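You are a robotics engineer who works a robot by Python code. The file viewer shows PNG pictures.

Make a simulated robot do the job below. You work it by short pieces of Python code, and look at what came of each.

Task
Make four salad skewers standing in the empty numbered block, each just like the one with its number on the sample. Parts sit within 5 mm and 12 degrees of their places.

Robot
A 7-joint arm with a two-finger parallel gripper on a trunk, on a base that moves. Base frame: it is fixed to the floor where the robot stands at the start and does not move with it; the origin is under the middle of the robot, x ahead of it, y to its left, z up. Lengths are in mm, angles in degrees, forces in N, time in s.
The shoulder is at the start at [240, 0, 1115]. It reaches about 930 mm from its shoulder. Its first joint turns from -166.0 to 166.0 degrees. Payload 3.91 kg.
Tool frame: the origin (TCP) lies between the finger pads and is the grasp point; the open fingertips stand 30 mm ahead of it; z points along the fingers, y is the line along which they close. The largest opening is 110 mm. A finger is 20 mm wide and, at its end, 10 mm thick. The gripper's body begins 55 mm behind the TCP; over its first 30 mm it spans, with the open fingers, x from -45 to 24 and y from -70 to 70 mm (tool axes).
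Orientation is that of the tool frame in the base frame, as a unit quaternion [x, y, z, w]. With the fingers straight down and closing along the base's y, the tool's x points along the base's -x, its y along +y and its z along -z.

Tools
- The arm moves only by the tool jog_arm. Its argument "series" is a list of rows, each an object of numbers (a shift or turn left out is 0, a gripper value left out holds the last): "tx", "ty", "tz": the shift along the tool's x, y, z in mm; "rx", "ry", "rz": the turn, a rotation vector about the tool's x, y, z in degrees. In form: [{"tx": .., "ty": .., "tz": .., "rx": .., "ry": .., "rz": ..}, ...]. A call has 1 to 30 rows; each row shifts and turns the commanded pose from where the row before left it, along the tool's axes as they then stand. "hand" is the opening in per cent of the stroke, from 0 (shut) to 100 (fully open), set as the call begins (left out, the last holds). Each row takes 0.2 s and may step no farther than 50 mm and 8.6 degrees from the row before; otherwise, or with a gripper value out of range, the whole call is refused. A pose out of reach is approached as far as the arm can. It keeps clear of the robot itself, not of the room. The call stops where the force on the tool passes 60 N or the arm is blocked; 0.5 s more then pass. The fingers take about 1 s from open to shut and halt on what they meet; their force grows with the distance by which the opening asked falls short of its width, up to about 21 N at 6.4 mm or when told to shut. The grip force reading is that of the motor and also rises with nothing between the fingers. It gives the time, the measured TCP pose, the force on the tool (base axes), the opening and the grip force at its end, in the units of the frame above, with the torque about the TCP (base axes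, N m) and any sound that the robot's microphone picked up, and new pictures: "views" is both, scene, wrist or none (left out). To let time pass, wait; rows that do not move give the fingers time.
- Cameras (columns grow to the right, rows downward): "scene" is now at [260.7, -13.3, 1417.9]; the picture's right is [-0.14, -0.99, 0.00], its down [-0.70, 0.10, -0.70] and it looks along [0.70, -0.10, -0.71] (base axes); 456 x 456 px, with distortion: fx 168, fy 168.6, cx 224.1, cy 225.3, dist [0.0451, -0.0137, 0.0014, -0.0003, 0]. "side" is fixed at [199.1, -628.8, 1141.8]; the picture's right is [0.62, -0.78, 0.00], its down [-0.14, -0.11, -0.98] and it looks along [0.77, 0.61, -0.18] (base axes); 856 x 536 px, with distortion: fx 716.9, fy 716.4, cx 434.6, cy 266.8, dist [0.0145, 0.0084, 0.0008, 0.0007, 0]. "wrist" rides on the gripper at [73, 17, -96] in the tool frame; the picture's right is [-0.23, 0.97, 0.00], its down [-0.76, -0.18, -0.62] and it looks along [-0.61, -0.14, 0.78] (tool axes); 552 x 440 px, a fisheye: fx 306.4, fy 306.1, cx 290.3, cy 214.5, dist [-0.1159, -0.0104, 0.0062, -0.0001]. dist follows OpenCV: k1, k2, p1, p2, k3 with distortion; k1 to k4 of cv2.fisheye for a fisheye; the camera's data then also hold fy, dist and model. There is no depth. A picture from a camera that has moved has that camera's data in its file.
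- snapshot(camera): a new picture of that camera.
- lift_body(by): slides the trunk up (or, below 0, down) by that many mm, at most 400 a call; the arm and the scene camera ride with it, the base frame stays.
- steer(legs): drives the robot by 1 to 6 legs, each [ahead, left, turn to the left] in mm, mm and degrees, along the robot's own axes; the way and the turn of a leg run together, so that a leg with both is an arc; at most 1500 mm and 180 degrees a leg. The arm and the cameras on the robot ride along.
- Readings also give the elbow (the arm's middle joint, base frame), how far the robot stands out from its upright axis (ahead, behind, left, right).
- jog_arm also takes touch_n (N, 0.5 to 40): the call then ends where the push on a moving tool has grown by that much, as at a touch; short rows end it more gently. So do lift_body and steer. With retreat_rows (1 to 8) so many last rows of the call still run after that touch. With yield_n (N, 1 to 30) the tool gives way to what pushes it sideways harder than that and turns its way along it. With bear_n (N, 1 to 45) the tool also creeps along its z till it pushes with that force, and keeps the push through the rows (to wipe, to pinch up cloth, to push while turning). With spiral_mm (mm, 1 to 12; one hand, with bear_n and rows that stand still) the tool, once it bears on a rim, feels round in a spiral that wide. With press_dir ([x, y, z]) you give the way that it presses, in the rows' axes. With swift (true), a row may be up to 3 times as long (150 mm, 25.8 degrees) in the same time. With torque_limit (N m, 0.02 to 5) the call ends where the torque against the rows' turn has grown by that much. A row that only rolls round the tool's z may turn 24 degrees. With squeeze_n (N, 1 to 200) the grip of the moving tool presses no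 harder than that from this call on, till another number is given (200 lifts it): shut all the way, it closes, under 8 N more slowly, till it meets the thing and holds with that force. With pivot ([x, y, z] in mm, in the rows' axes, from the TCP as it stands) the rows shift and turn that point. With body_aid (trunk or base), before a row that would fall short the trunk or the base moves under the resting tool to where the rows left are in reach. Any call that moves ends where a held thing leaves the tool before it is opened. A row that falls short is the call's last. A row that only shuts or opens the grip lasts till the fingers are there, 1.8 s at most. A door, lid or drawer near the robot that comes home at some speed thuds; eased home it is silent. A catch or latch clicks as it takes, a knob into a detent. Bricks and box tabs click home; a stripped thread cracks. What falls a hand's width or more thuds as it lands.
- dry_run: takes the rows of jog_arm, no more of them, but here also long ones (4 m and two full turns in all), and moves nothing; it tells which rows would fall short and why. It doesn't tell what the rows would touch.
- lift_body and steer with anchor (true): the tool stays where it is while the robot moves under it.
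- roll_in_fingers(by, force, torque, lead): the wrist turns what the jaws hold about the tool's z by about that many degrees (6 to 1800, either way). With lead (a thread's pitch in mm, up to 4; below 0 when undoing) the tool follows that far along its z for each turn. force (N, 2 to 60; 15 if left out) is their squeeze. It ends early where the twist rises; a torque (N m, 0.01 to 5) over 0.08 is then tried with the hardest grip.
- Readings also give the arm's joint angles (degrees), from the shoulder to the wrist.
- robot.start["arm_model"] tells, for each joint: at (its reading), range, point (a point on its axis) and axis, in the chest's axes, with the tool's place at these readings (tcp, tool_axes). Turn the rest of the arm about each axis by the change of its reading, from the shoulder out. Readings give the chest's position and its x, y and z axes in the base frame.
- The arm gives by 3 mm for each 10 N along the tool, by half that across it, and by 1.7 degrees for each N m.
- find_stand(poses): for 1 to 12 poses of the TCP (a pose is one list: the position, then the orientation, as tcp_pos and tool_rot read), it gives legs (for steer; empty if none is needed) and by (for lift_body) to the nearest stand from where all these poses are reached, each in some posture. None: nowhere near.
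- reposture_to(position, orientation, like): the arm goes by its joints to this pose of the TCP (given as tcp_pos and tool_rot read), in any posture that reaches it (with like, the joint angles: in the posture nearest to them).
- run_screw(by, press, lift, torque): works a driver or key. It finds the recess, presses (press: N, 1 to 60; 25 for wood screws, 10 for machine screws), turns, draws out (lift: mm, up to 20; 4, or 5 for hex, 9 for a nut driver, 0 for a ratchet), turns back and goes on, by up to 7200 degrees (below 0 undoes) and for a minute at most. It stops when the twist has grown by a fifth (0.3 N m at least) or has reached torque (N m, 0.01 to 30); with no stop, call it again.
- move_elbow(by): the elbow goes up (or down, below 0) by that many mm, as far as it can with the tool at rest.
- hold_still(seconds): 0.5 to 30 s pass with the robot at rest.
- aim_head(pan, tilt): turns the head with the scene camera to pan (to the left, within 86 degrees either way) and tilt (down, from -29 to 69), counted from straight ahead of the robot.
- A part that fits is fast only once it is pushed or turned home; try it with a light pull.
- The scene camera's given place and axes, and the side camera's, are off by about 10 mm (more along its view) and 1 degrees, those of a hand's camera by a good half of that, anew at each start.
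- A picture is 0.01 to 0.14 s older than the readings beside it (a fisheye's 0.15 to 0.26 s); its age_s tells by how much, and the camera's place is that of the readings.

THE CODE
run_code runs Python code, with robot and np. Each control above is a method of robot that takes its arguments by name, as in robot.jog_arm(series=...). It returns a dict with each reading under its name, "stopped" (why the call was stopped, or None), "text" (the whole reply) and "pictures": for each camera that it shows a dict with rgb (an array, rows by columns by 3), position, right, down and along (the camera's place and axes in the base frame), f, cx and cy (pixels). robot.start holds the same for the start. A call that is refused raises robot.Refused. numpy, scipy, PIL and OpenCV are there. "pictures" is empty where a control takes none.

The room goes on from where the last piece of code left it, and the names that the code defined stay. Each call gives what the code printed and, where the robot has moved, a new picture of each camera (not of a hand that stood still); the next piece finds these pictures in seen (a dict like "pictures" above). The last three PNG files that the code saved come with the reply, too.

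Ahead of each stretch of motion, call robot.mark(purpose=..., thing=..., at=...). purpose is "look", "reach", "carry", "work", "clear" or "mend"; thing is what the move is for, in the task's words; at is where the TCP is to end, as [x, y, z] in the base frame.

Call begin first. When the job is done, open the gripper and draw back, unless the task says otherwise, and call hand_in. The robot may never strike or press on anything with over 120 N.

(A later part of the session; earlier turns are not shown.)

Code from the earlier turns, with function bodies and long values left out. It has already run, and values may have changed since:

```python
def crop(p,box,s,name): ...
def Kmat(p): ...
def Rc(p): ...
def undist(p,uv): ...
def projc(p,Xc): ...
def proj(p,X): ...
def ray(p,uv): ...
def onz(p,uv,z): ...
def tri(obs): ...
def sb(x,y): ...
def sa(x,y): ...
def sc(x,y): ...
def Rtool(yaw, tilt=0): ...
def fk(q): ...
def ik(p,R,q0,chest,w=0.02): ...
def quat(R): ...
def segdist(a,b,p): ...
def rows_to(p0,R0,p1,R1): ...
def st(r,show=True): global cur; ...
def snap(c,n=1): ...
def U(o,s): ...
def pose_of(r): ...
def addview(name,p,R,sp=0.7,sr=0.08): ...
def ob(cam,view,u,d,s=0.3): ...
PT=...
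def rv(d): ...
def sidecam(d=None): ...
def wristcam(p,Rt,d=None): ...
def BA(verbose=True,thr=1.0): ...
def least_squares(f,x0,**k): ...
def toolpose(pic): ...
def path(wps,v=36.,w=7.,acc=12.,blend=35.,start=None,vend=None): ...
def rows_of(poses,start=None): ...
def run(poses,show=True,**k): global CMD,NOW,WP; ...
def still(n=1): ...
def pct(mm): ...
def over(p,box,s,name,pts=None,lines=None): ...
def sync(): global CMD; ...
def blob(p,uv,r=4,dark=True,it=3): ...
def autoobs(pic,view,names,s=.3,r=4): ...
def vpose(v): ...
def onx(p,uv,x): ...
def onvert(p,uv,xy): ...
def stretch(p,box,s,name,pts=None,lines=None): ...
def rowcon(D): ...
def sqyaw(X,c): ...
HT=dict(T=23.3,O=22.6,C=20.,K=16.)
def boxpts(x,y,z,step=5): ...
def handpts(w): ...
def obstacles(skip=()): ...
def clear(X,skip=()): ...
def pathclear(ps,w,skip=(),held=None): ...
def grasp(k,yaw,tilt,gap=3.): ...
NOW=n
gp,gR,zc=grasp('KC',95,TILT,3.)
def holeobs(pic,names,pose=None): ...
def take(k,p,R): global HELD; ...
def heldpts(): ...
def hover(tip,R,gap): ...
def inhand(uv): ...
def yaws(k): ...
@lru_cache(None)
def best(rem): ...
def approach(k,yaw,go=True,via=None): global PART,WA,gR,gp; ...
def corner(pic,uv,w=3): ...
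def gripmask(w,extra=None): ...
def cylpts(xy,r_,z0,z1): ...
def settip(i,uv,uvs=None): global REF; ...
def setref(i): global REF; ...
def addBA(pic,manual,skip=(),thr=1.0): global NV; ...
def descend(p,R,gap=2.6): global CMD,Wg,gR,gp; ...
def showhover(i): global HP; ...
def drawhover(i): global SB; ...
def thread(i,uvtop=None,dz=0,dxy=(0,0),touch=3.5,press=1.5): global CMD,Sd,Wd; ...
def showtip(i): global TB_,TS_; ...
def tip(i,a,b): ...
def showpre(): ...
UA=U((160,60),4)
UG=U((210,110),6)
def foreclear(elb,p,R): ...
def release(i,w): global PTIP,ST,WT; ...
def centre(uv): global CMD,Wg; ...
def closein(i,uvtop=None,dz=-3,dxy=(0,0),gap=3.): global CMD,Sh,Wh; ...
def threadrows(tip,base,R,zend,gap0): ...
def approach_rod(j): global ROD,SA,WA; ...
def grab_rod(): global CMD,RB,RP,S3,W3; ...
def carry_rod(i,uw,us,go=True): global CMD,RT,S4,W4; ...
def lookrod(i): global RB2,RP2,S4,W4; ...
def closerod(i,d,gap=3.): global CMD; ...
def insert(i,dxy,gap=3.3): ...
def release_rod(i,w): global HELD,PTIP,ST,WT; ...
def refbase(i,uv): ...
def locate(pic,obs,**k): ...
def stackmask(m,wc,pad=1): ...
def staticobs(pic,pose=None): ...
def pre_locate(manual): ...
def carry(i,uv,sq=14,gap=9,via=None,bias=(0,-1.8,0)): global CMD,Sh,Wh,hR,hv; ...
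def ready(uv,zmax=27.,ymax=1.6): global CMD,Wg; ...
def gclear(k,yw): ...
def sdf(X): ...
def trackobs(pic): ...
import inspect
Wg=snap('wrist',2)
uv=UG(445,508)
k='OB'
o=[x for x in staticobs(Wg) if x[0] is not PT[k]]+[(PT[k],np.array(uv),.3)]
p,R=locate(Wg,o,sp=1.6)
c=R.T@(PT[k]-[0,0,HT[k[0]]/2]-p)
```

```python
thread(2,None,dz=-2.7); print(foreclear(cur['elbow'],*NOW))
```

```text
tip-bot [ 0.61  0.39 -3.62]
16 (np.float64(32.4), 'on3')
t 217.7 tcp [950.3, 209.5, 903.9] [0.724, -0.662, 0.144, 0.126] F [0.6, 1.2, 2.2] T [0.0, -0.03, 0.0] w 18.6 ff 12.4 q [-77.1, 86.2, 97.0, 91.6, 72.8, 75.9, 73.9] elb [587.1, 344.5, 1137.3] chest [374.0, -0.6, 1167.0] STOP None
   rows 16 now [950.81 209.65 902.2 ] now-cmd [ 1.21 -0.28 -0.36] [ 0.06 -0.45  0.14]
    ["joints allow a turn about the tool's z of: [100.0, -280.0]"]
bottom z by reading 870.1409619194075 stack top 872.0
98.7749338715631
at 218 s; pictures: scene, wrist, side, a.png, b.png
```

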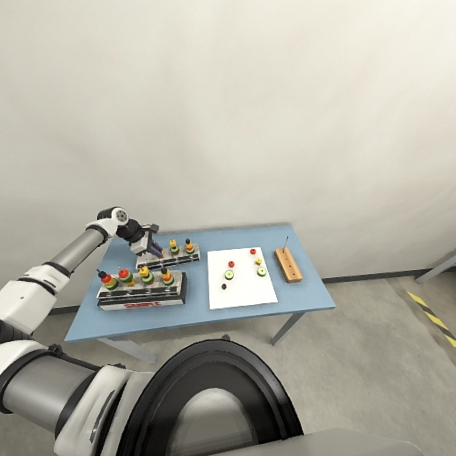

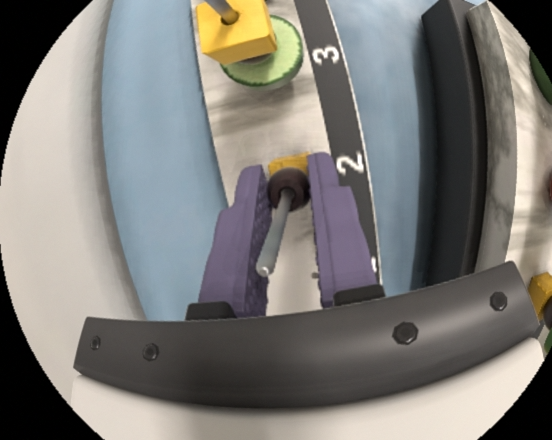

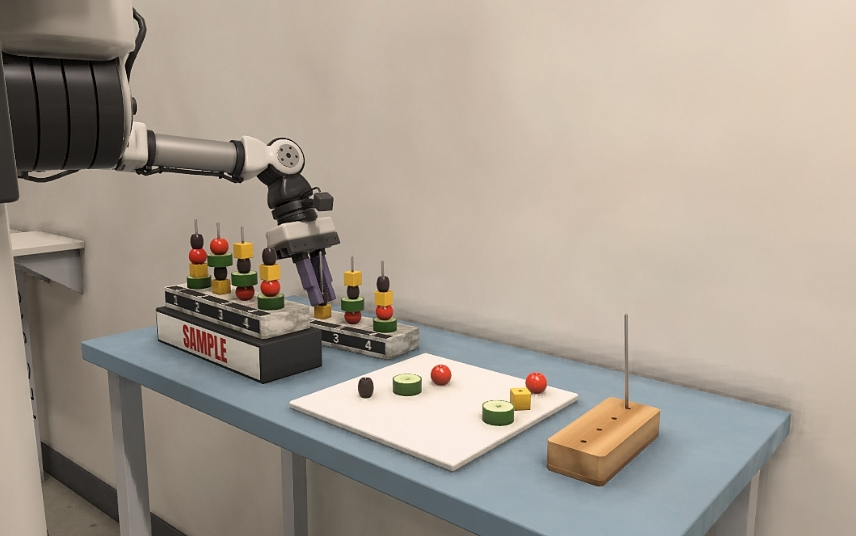

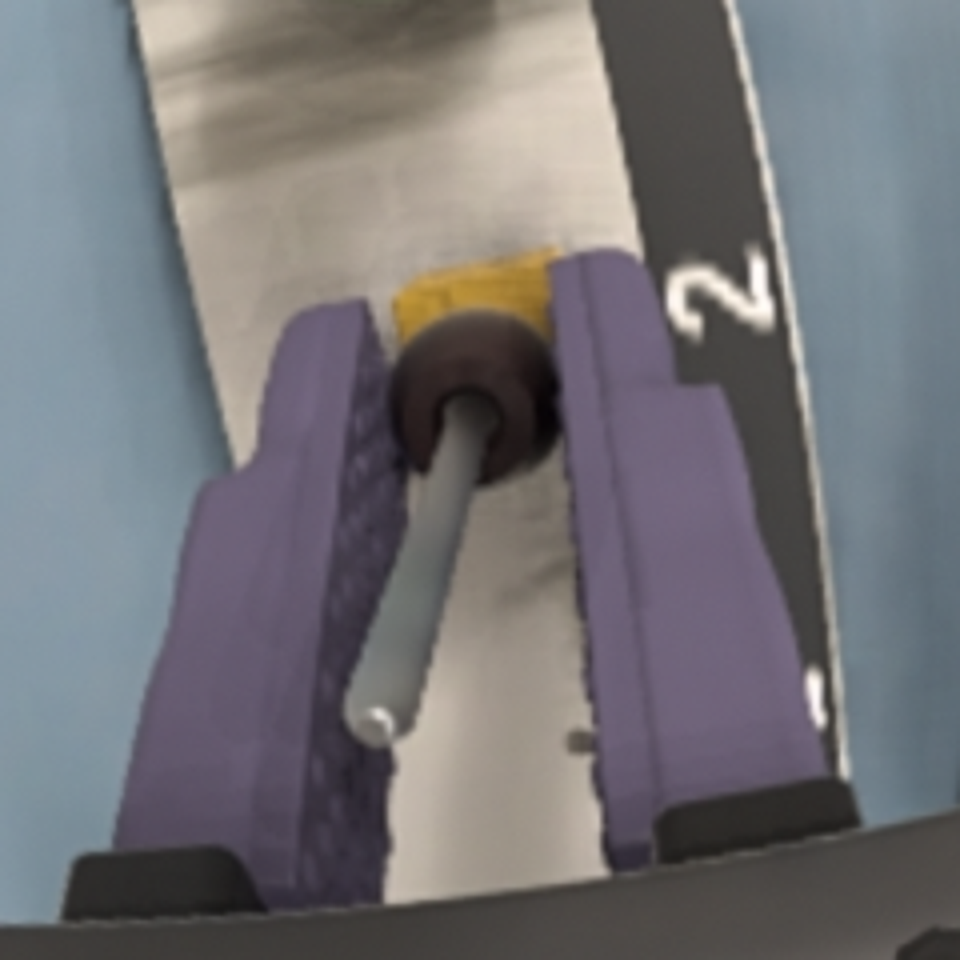

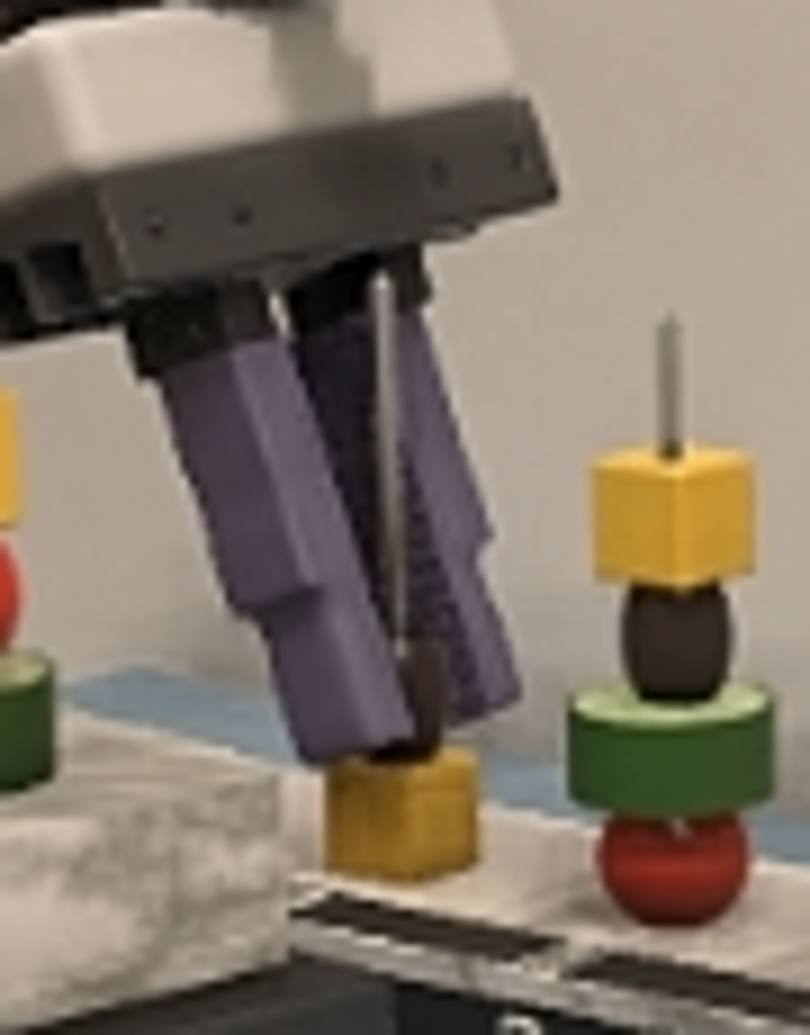

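```python
for y in (95,100,105,110,120): print(y,gclear('KB',y))
```

```text
95 (np.float64(3.0), 'TC')
100 (np.float64(4.7), 'TC')
105 (np.float64(6.8), 'TC')
110 (np.float64(9.3), 'TC')
120 (np.float64(14.9), 'TC')
at 218 s; pictures: none, as the robot has not moved
```

```python
release(2,29); approach('KB',110); showpre()
```

```text
t 219.7 tcp [949.0, 207.8, 1002.0] [0.724, -0.662, 0.145, 0.126] F [0.0, -0.4, -0.6] T [0.06, 0.01, 0.02] w 29.3 ff 0.1 q [-77.9, 93.2, 89.5, 93.1, 66.1, 82.4, 71.1] elb [583.4, 345.3, 1190.3] chest [374.2, -0.6, 1166.9] STOP None
   rows 7 now [ 948.91  210.39 1001.25] now-cmd [-0.69  0.47 -0.31] [ 0.18 -0.41  0.17]
    ["joints allow a turn about the tool's z of: [100.0, -210.0]"]
locate [-0.37 -0.97 -0.33 -0.12  0.04  0.02] res px [[0.0, -0.0]]
ref-cmd [-1.06 -0.5  -0.63]
13 clear [(23, 'rod2'), (29, 'rod2'), (24, 'rod3'), (22, 'rod3'), (21, 'rod4'), (23, 'rod4'), (42, 'rod4'), (46, 'rod4'), (42, 'rod4'), (54, 'rod4'), (37, 'OA'), (24, 'KB'), (19, 'KB')] every row is in reach
t 222.6 tcp [830.4, -70.0, 893.7] [0.803, -0.565, 0.158, 0.107] F [0.6, 0.6, 0.0] T [0.02, -0.01, 0.0] w 46.5 ff 0.0 q [-66.2, 93.6, 106.9, 135.6, 100.1, 53.7, 0.3] elb [653.2, 318.3, 1180.2] chest [374.2, -0.7, 1166.9] STOP None
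   rows 13 now [827.9  -68.29 893.5 ] now-cmd [-0.87 -1.35 -0.95] [ 0.35 -0.39 -0.29]
    ["joints allow a turn about the tool's z of: [170.0, -180.0]"]
at 223 s; pictures: scene, wrist, side, b.png, c.png, a.png
```

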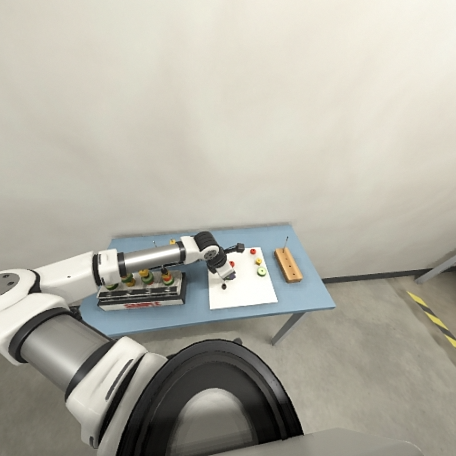

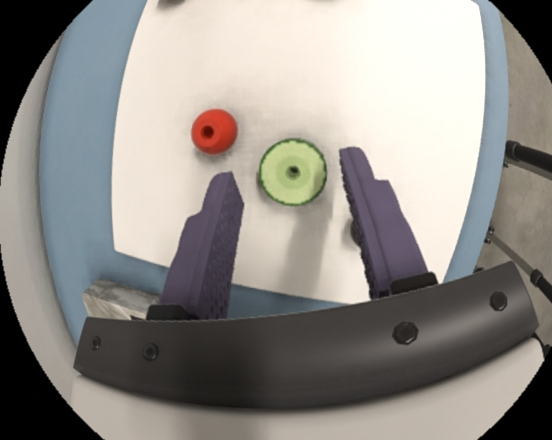

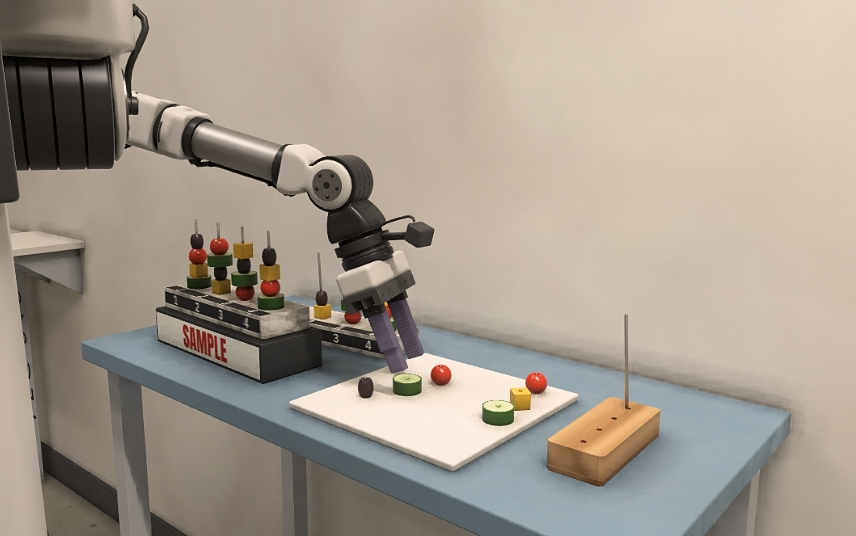

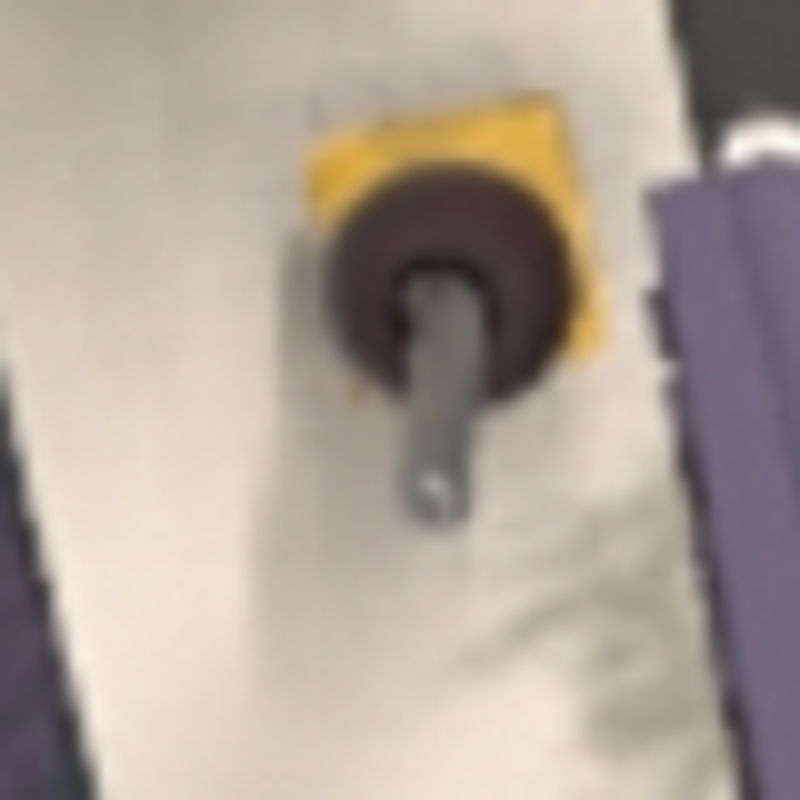

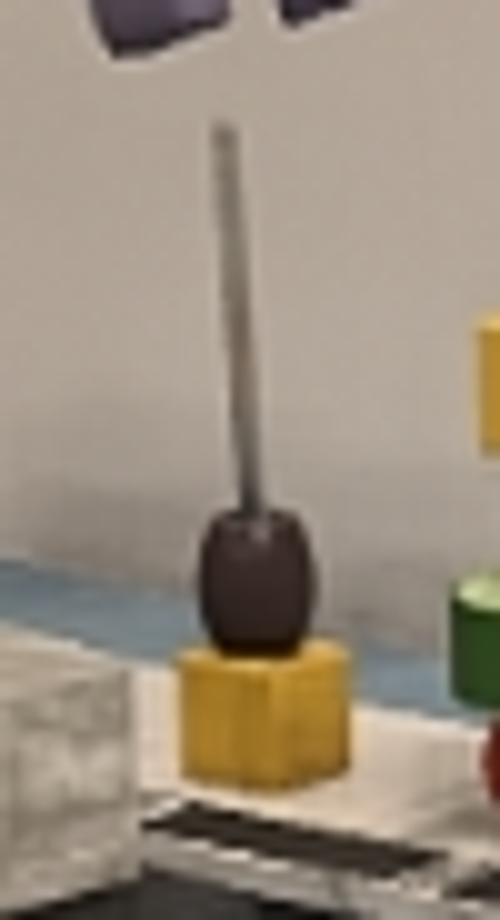

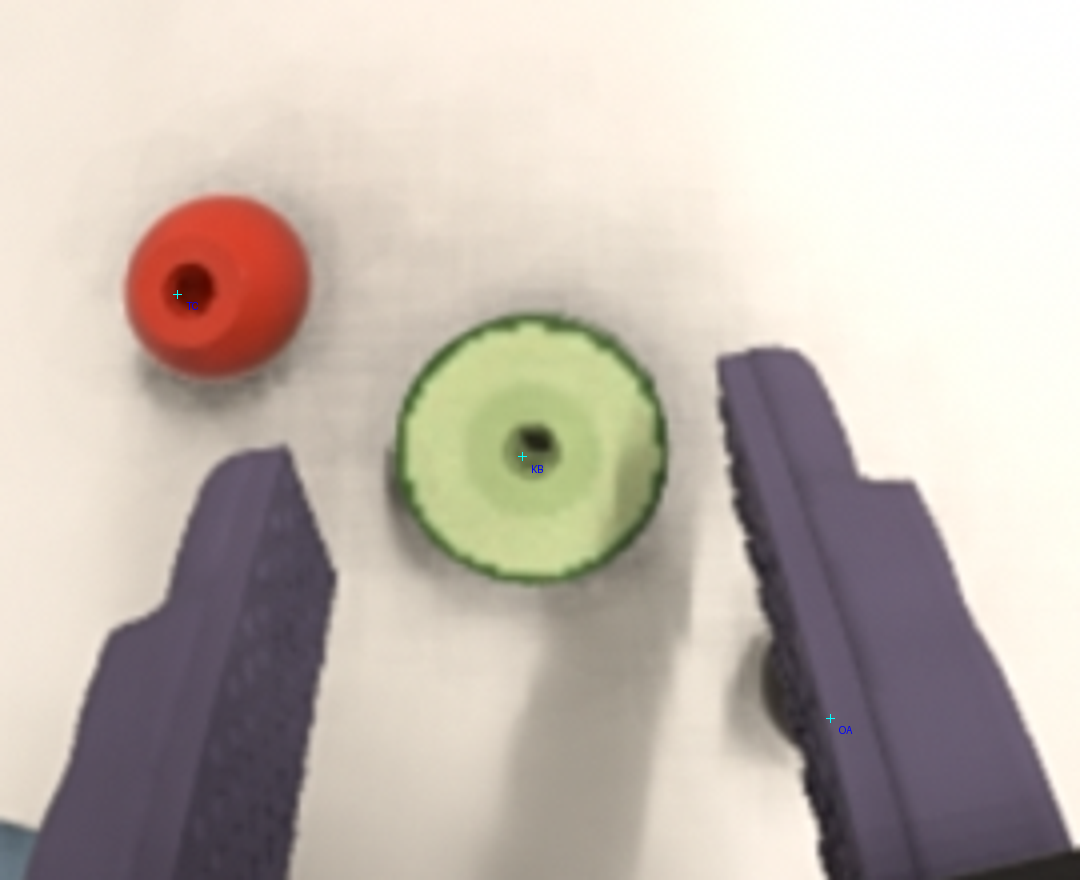

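```python
tip(2,(436,495),(225,123))
p,R=pre_locate(dict(KB=UA(531,450),TC=UA(190,288)))
print(p,NOW[0])
if abs(p[2]-NOW[0][2])>1.5: p[2]=(p[2]+NOW[0][2])/2
descend(p,R,3.0)
```

```text
tip [946.83 204.18 957.5 ] lean [ -3.96   2.29 106.15] side res px [ 0.26 -0.53]
locate [ 0.81  0.74  1.87 -0.01 -0.05  0.09] res px [[0.1, -0.0], [-0.1, 0.0]]
off [-0.06 -0.61  0.92]
[828.71 -67.55 895.37] [827.9  -68.29 893.5 ]
clear (np.float64(5.3), 'KB')
t 223.9 tcp [829.8, -67.9, 864.1] [0.805, -0.561, 0.156, 0.112] F [0.2, 0.0, 0.0] T [0.01, 0.0, -0.01] w 46.5 ff 0.1 q [-65.7, 90.9, 111.1, 133.7, 103.9, 52.1, 0.2] elb [651.3, 313.1, 1158.2] chest [374.2, -0.6, 1166.9] STOP None
   rows 5 now [829.18 -67.2  863.72] now-cmd [ 0.42 -0.26 -0.73] [-0.17  0.22  0.16]
    ["joints allow a turn about the tool's z of: [190.0, -200.0]"]
at 224 s; pictures: scene, wrist, side, a.png
```

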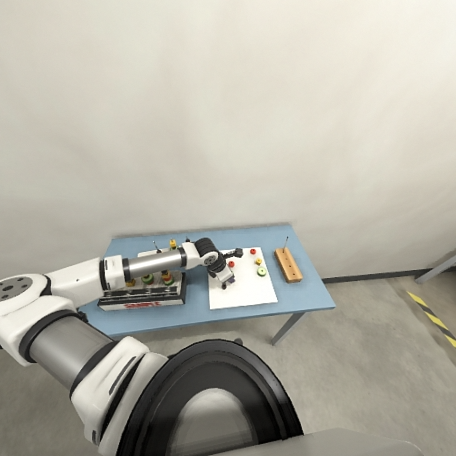

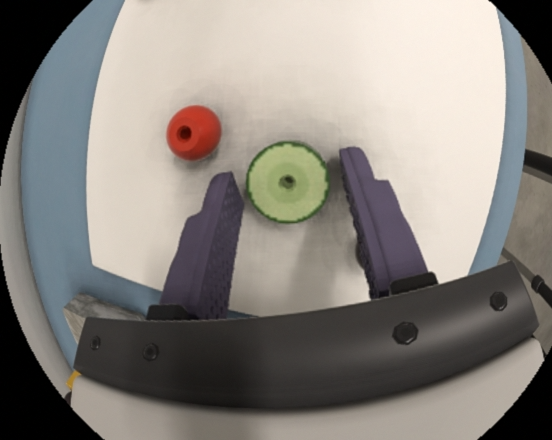

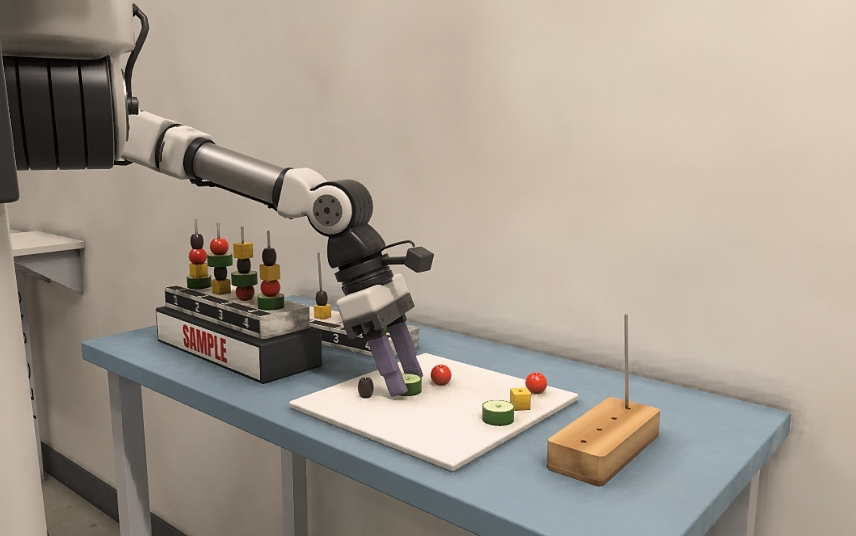

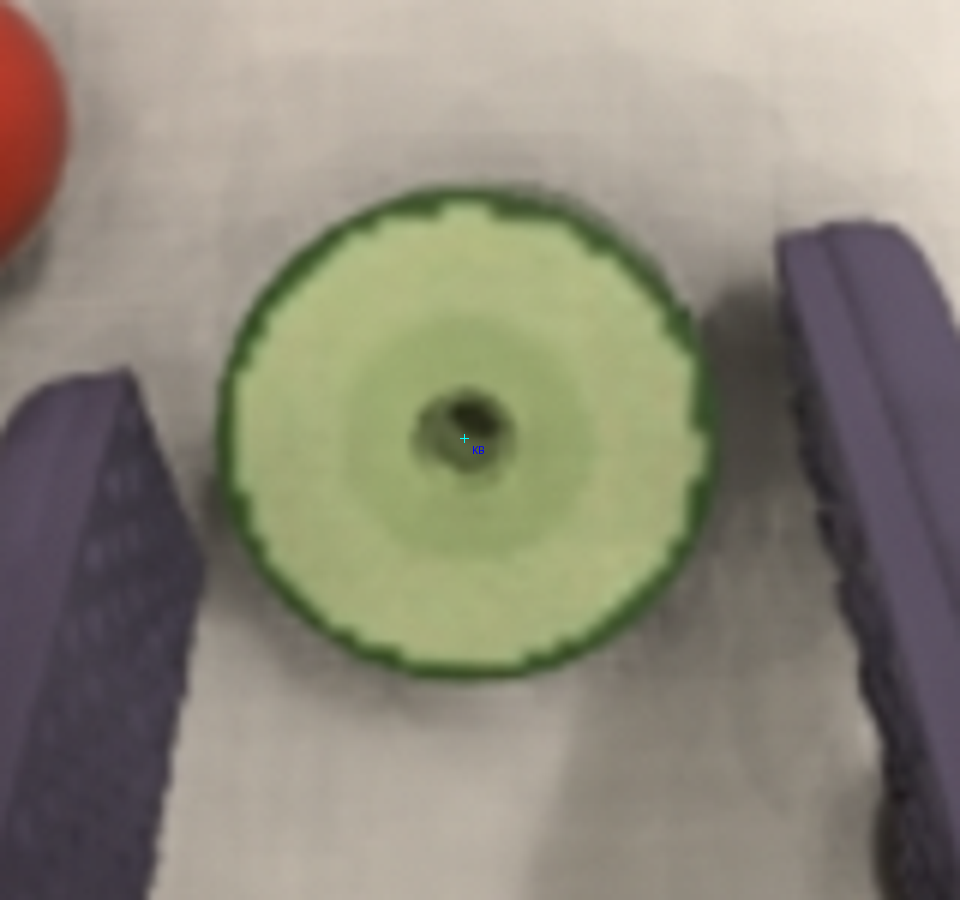

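```python
carry(2,UG(465,437),bias=(-1,-1.2,0))
```

```text
locate [-0.39  0.15  2.02 -0.04 -0.04  0.11] res px [[-0.6, 0.2], [0.1, -0.0]]
grasp off [ 0.03 -0.11  1.29]
top in tool [ 2.36 -0.04 22.39] axis [ 0.38  0.   -0.93]
15 clear [(10, 'TC'), (10, 'TC'), (18, 'TC'), (22, 'TC'), (47, 'TC'), (70, 'rod4'), (66, 'rod4'), (54, 'rod4'), (27, 'rod4'), (22, 'rod4'), (22, 'rod3'), (22, 'rod3'), (22, 'rod2'), (15, 'rod2'), (9, 'rod2')] every row is in reach
t 228.1 tcp [945.0, 211.7, 1001.4] [0.724, -0.663, 0.14, 0.129] F [0.7, -0.2, 0.2] T [0.01, 0.03, 0.02] w 34.1 ff 12.3 q [-78.3, 93.6, 89.9, 93.1, 65.6, 82.8, 71.6] elb [579.6, 345.7, 1191.1] chest [374.1, -0.6, 1166.9] STOP None
   rows 16 now [ 945.61  213.01 1000.45] now-cmd [ 0.73 -0.46 -2.43] [ 0.21  0.08 -0.  ]
    ["joints allow a turn about the tool's z of: [100.0, -210.0]"]
locate [-1.26  2.62  0.6   0.15  0.08  0.03] res px [[0.0, 0.0]]
tracked 215 of 250 med 0.36 tip-bot by holes [ 1.62 -1.18 -7.6 ] by tracking [  0.91   0.92 -10.13] rot [ 0.32  0.26 -0.05]
at 228 s; pictures: scene, wrist, side, a.png, b.png
```

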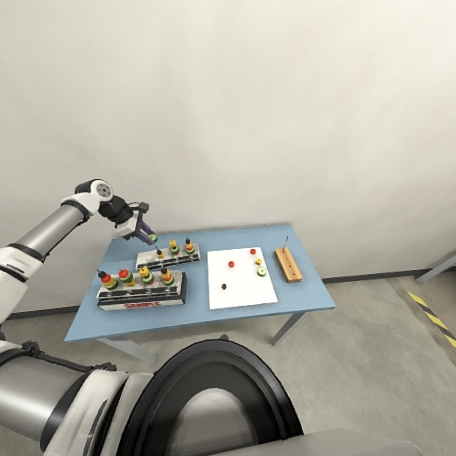

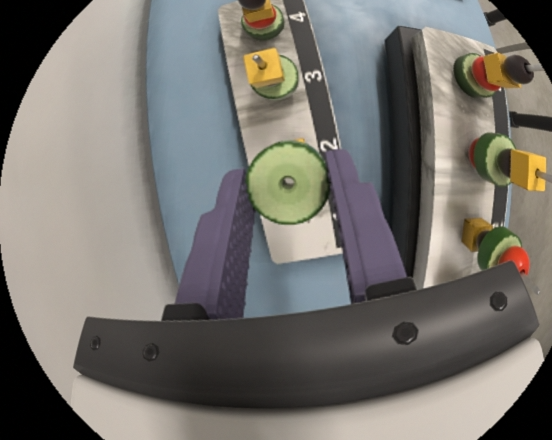

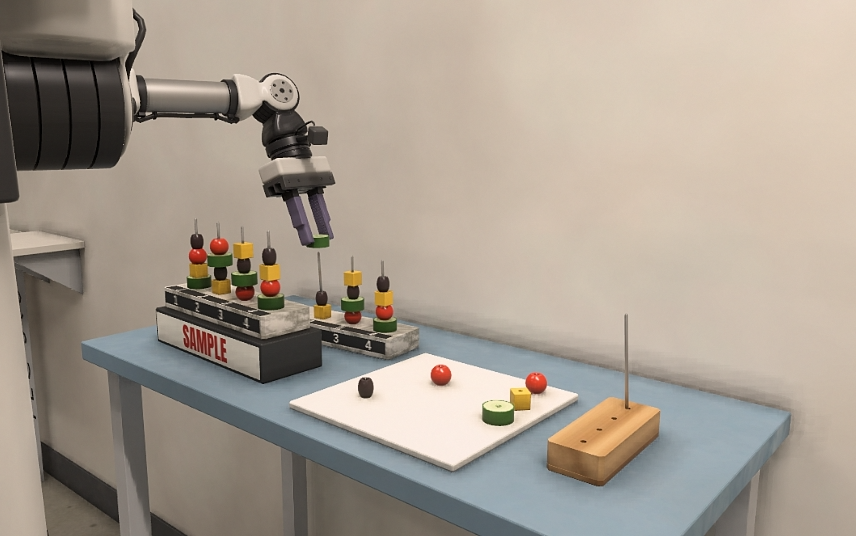

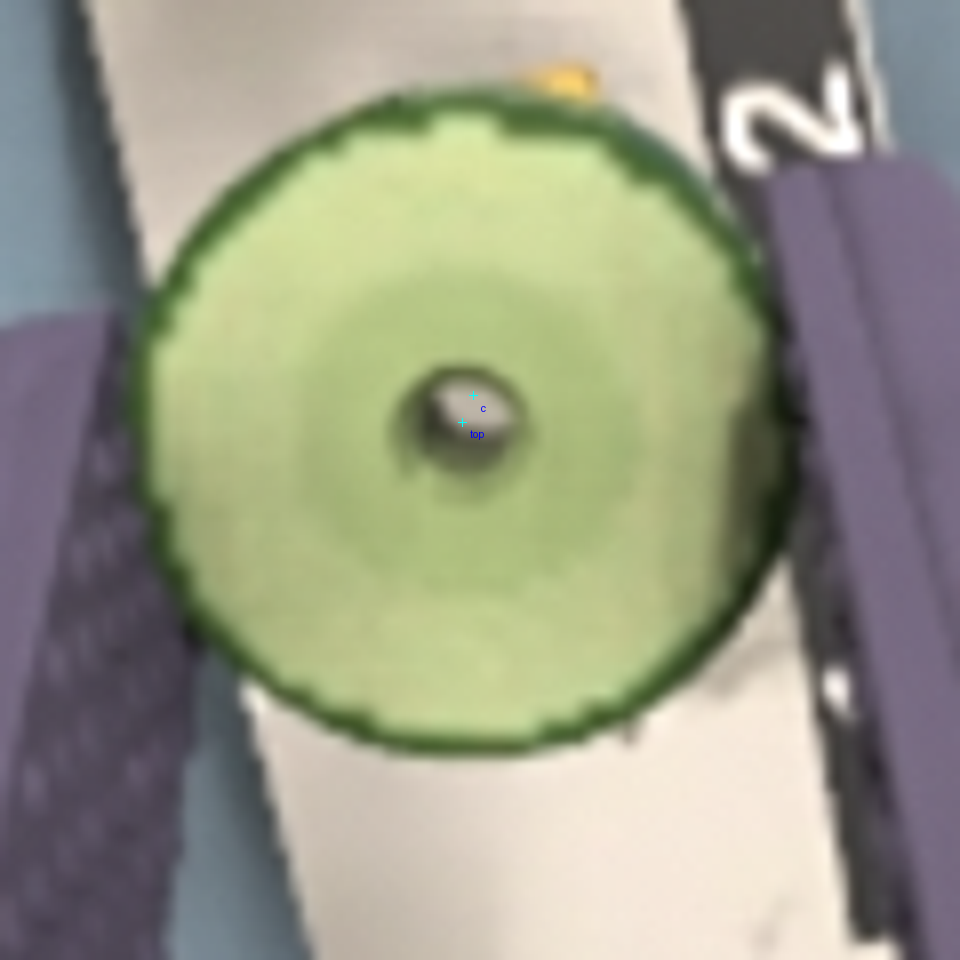

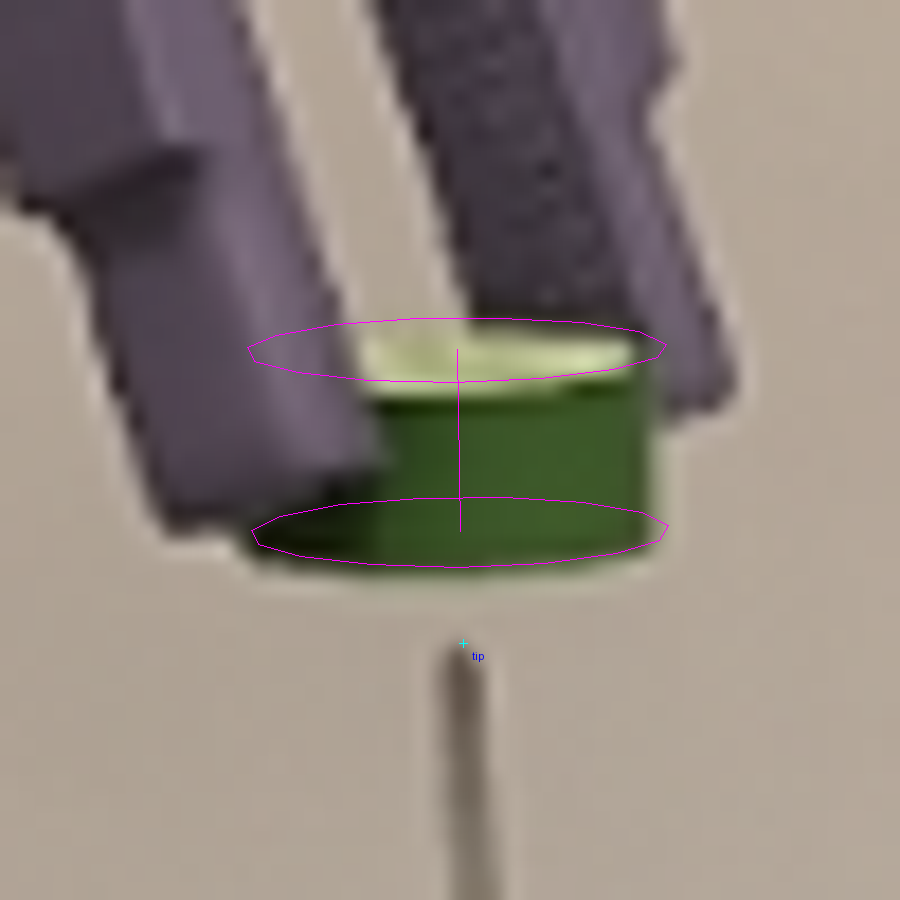

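```python
thread(2,(463,432),dz=-1.3,dxy=(-.3,.35))
```

```text
top in tool [ 1.86 -0.03 22.19] was [ 2.36  0.03 22.39]
tip-bot [ 1.19  0.03 -8.33]
15 (np.float64(40.2), 'on3')
t 232.4 tcp [950.3, 210.1, 927.5] [0.723, -0.663, 0.145, 0.13] F [-0.5, -0.6, 0.1] T [0.02, 0.0, 0.03] w 34.1 ff 12.0 q [-77.6, 87.9, 95.1, 91.9, 70.7, 77.7, 73.9] elb [588.1, 342.2, 1152.5] chest [374.2, -0.6, 1166.9] STOP None
   rows 15 now [949.72 212.04 927.99] now-cmd [ 1.63 -1.19 -0.99] [-0.43 -0.34  0.09]
    ["joints allow a turn about the tool's z of: [100.0, -280.0]"]
bottom z by reading 892.1919217868873 stack top 894.6
at 232 s; pictures: scene, wrist, side, a.png, b.png
```

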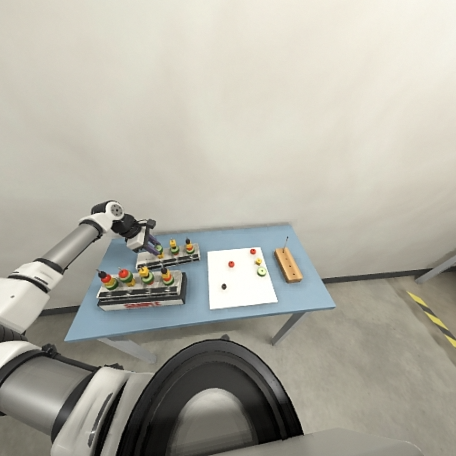

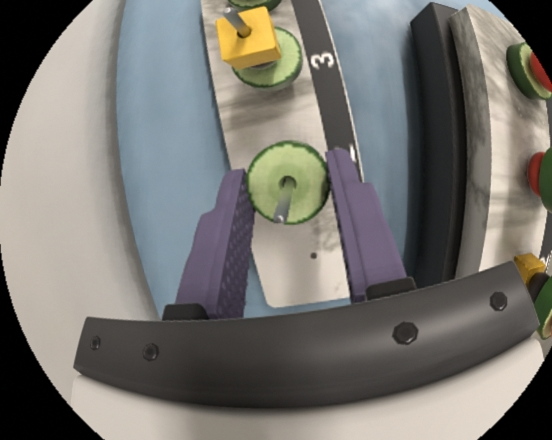

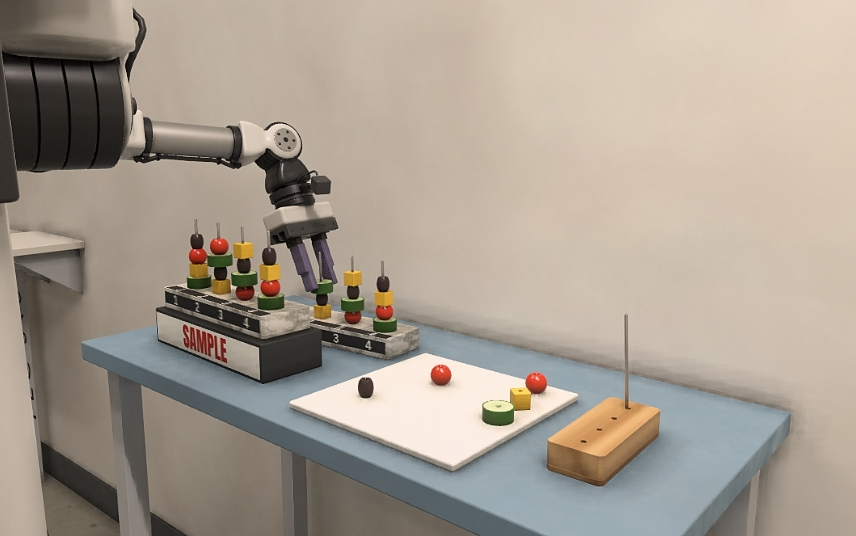

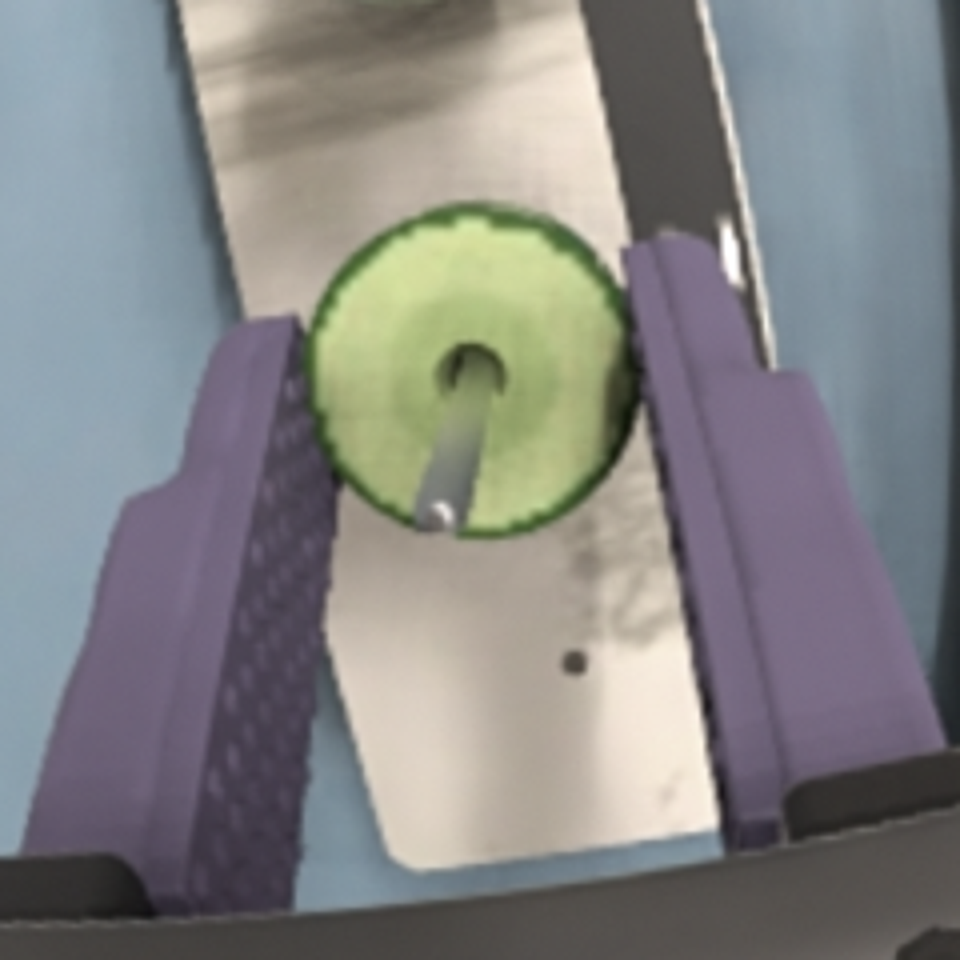

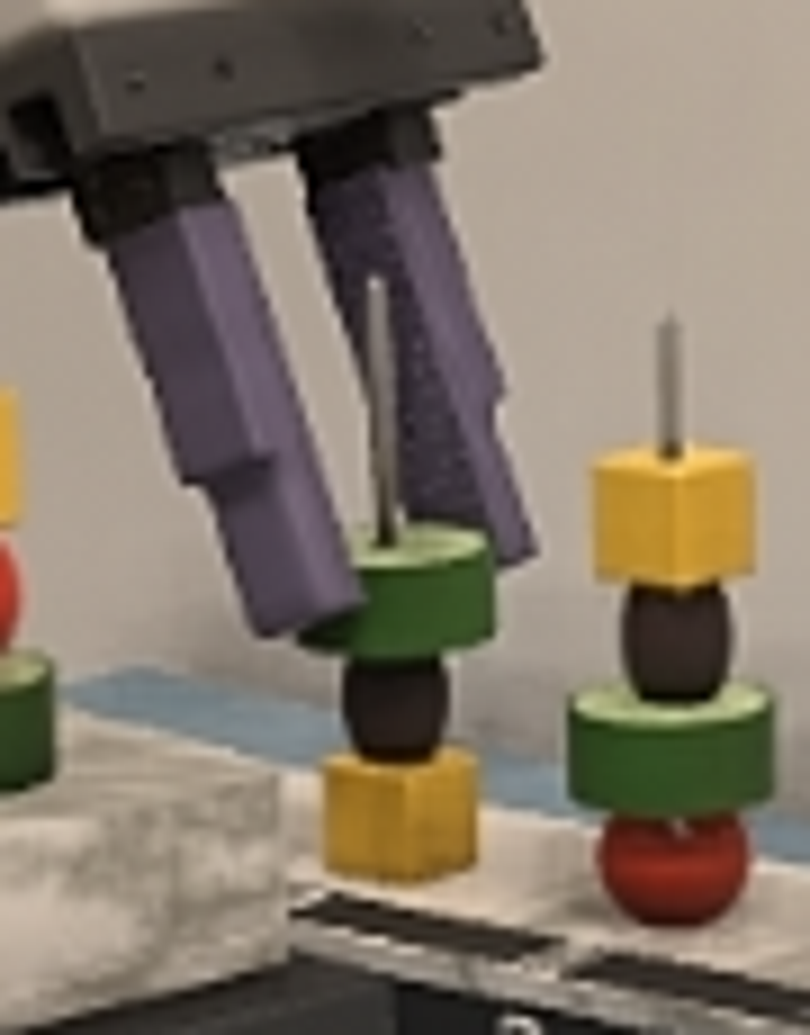

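```python
release(2,45); approach('TC',95); showpre()
```

```text
t 234.4 tcp [948.9, 211.6, 999.8] [0.723, -0.663, 0.145, 0.129] F [-0.5, 0.5, 0.0] T [0.02, -0.01, -0.02] w 45.0 ff 0.1 q [-78.0, 93.0, 89.7, 92.4, 65.8, 82.7, 72.1] elb [583.1, 342.3, 1184.7] chest [374.2, -0.7, 1166.9] STOP None
   rows 6 now [ 948.62  214.65 1000.2 ] now-cmd [ 0.53  1.42 -1.36] [-0.42 -0.38  0.05]
    ["joints allow a turn about the tool's z of: [100.0, -260.0]"]
locate [-0.34 -0.06 -0.98 -0.07  0.01 -0.1 ] res px [[0.2, 0.0], [-0.5, -0.1]]
ref-cmd [ 0.2   1.36 -2.34]
12 clear [(18, 'rod2'), (24, 'rod2'), (20, 'rod3'), (17, 'rod3'), (17, 'rod4'), (21, 'rod4'), (48, 'rod4'), (48, 'rod4'), (51, 'rod4'), (35, 'TC'), (18, 'TC'), (13, 'TC')] every row is in reach
t 237.1 tcp [880.9, -88.8, 897.0] [0.724, -0.662, 0.145, 0.129] F [-0.2, 0.3, 0.4] T [-0.01, 0.01, 0.03] w 36.4 ff 0.2 q [-58.9, 90.8, 103.5, 122.8, 87.8, 57.2, 24.0] elb [693.2, 290.1, 1165.5] chest [374.2, -0.7, 1166.9] STOP None
   rows 12 now [879.49 -87.69 897.43] now-cmd [ 1.37 -3.28  2.49] [-0.33 -0.31  0.02]
    ["joints allow a turn about the tool's z of: [140.0, -210.0]"]
at 237 s; pictures: scene, wrist, side, b.png, c.png, a.png
```

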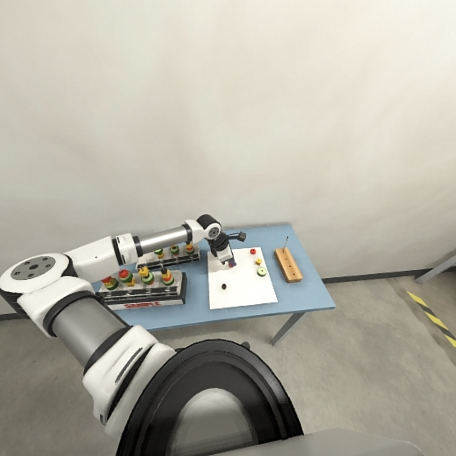

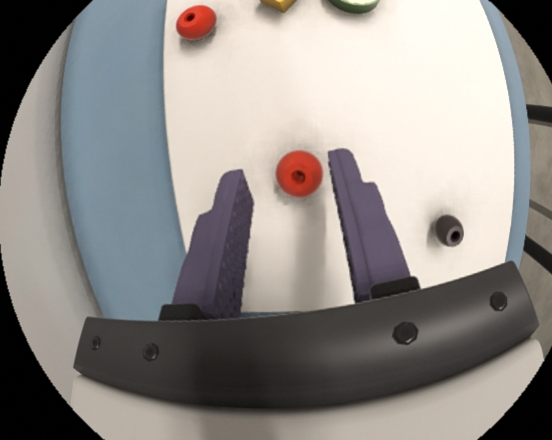

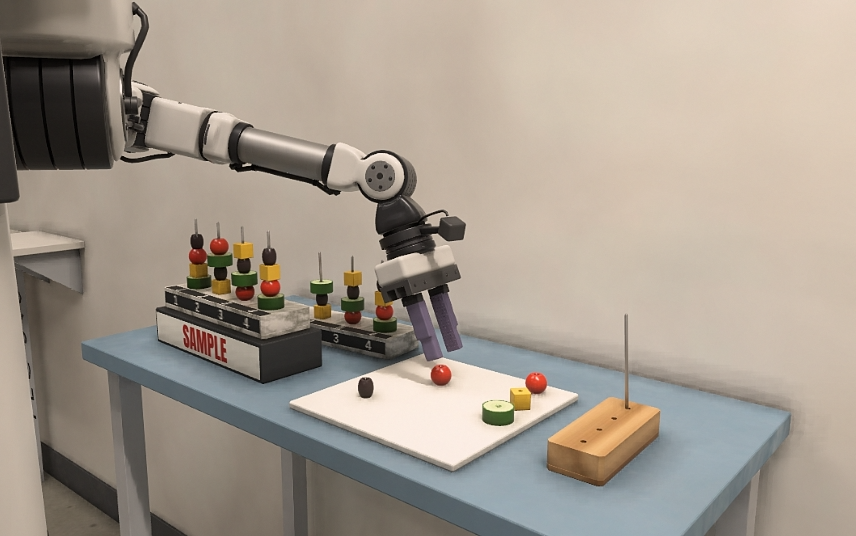

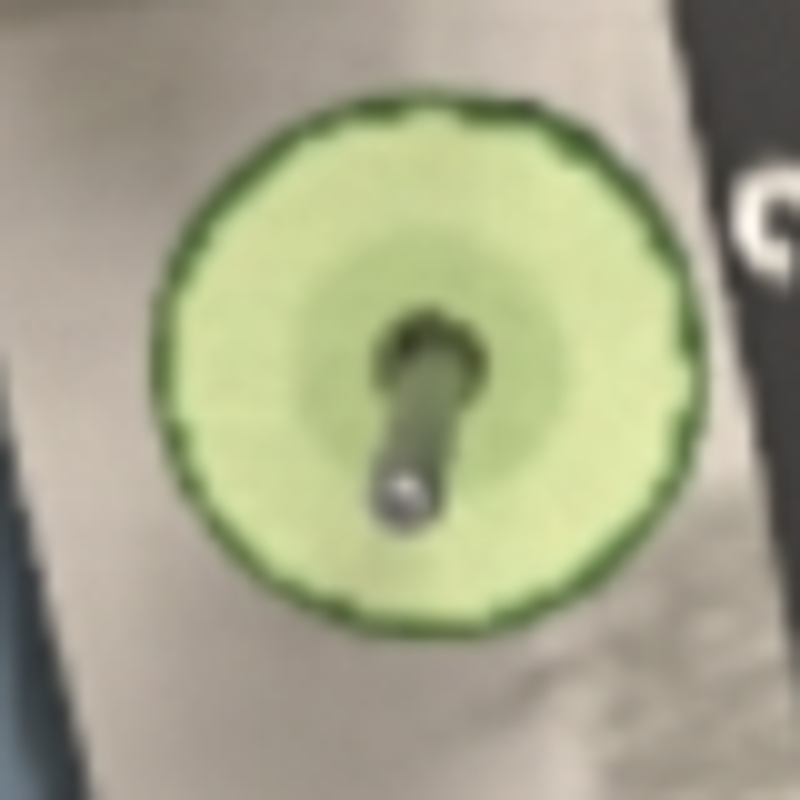

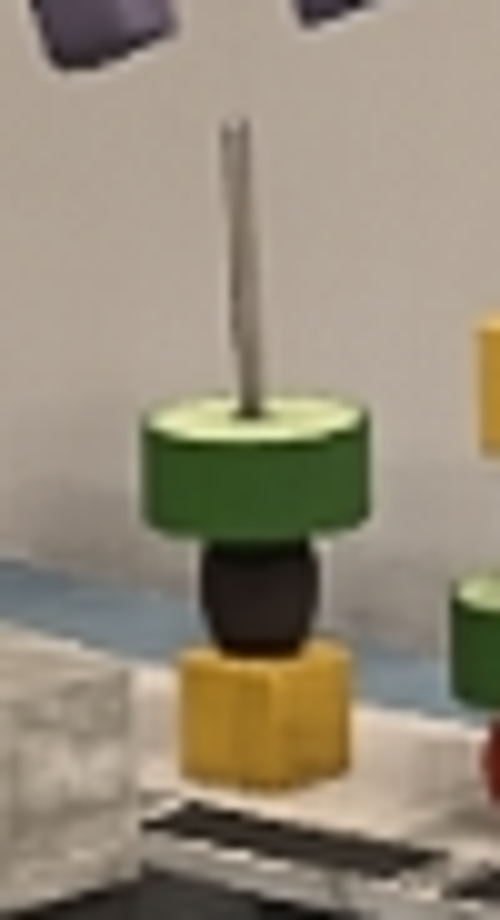

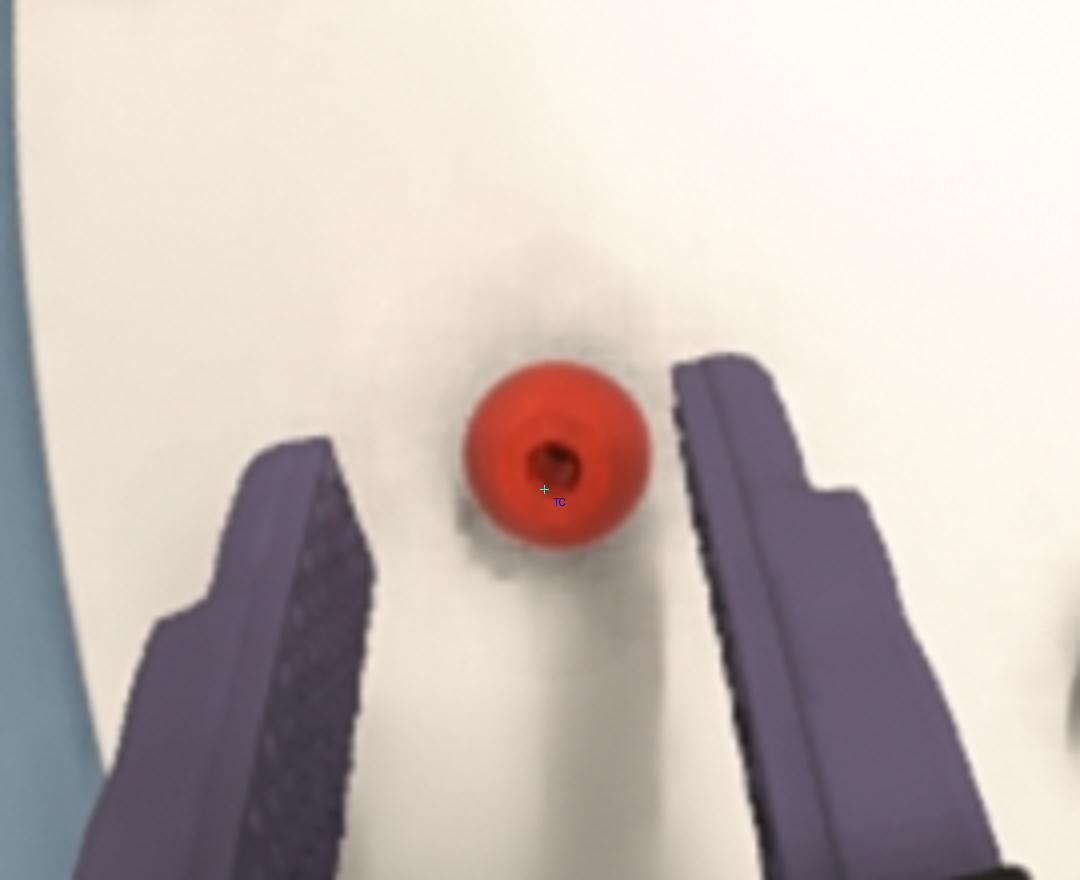

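```python
tip(2,(405,497),(235,121))
p,R=pre_locate(dict(TC=UA(554,467)))
print(p,NOW[0])
p[2]=min(p[2],(p[2]+NOW[0][2])/2)
descend(p,R,3.8)
```

```text
tip [948.42 203.93 957.5 ] lean [ -2.37   2.05 106.15] side res px [ 0.13 -0.45]
locate [ 1.14  2.16  4.24 -0.07 -0.07 -0.03] res px [[-0.1, 0.2], [-0.5, -0.4], [0.0, 0.0]]
off [ 2.51 -1.12  6.73]
[880.63 -85.53 901.67] [879.49 -87.69 897.43]
clear (np.float64(4.8), 'TC')
t 238.6 tcp [877.2, -88.2, 862.8] [0.724, -0.663, 0.139, 0.129] F [0.0, 0.5, -0.8] T [-0.01, 0.0, -0.01] w 36.4 ff 0.0 q [-58.3, 88.7, 107.7, 121.7, 91.5, 55.4, 23.9] elb [692.2, 289.4, 1149.6] chest [374.1, -0.6, 1166.9] STOP None
   rows 6 now [876.75 -85.4  862.72] now-cmd [-1.34 -1.32 -3.01] [0.2  0.15 0.03]
    ["joints allow a turn about the tool's z of: [140.0, -200.0]"]
at 239 s; pictures: scene, wrist, side, a.png
```

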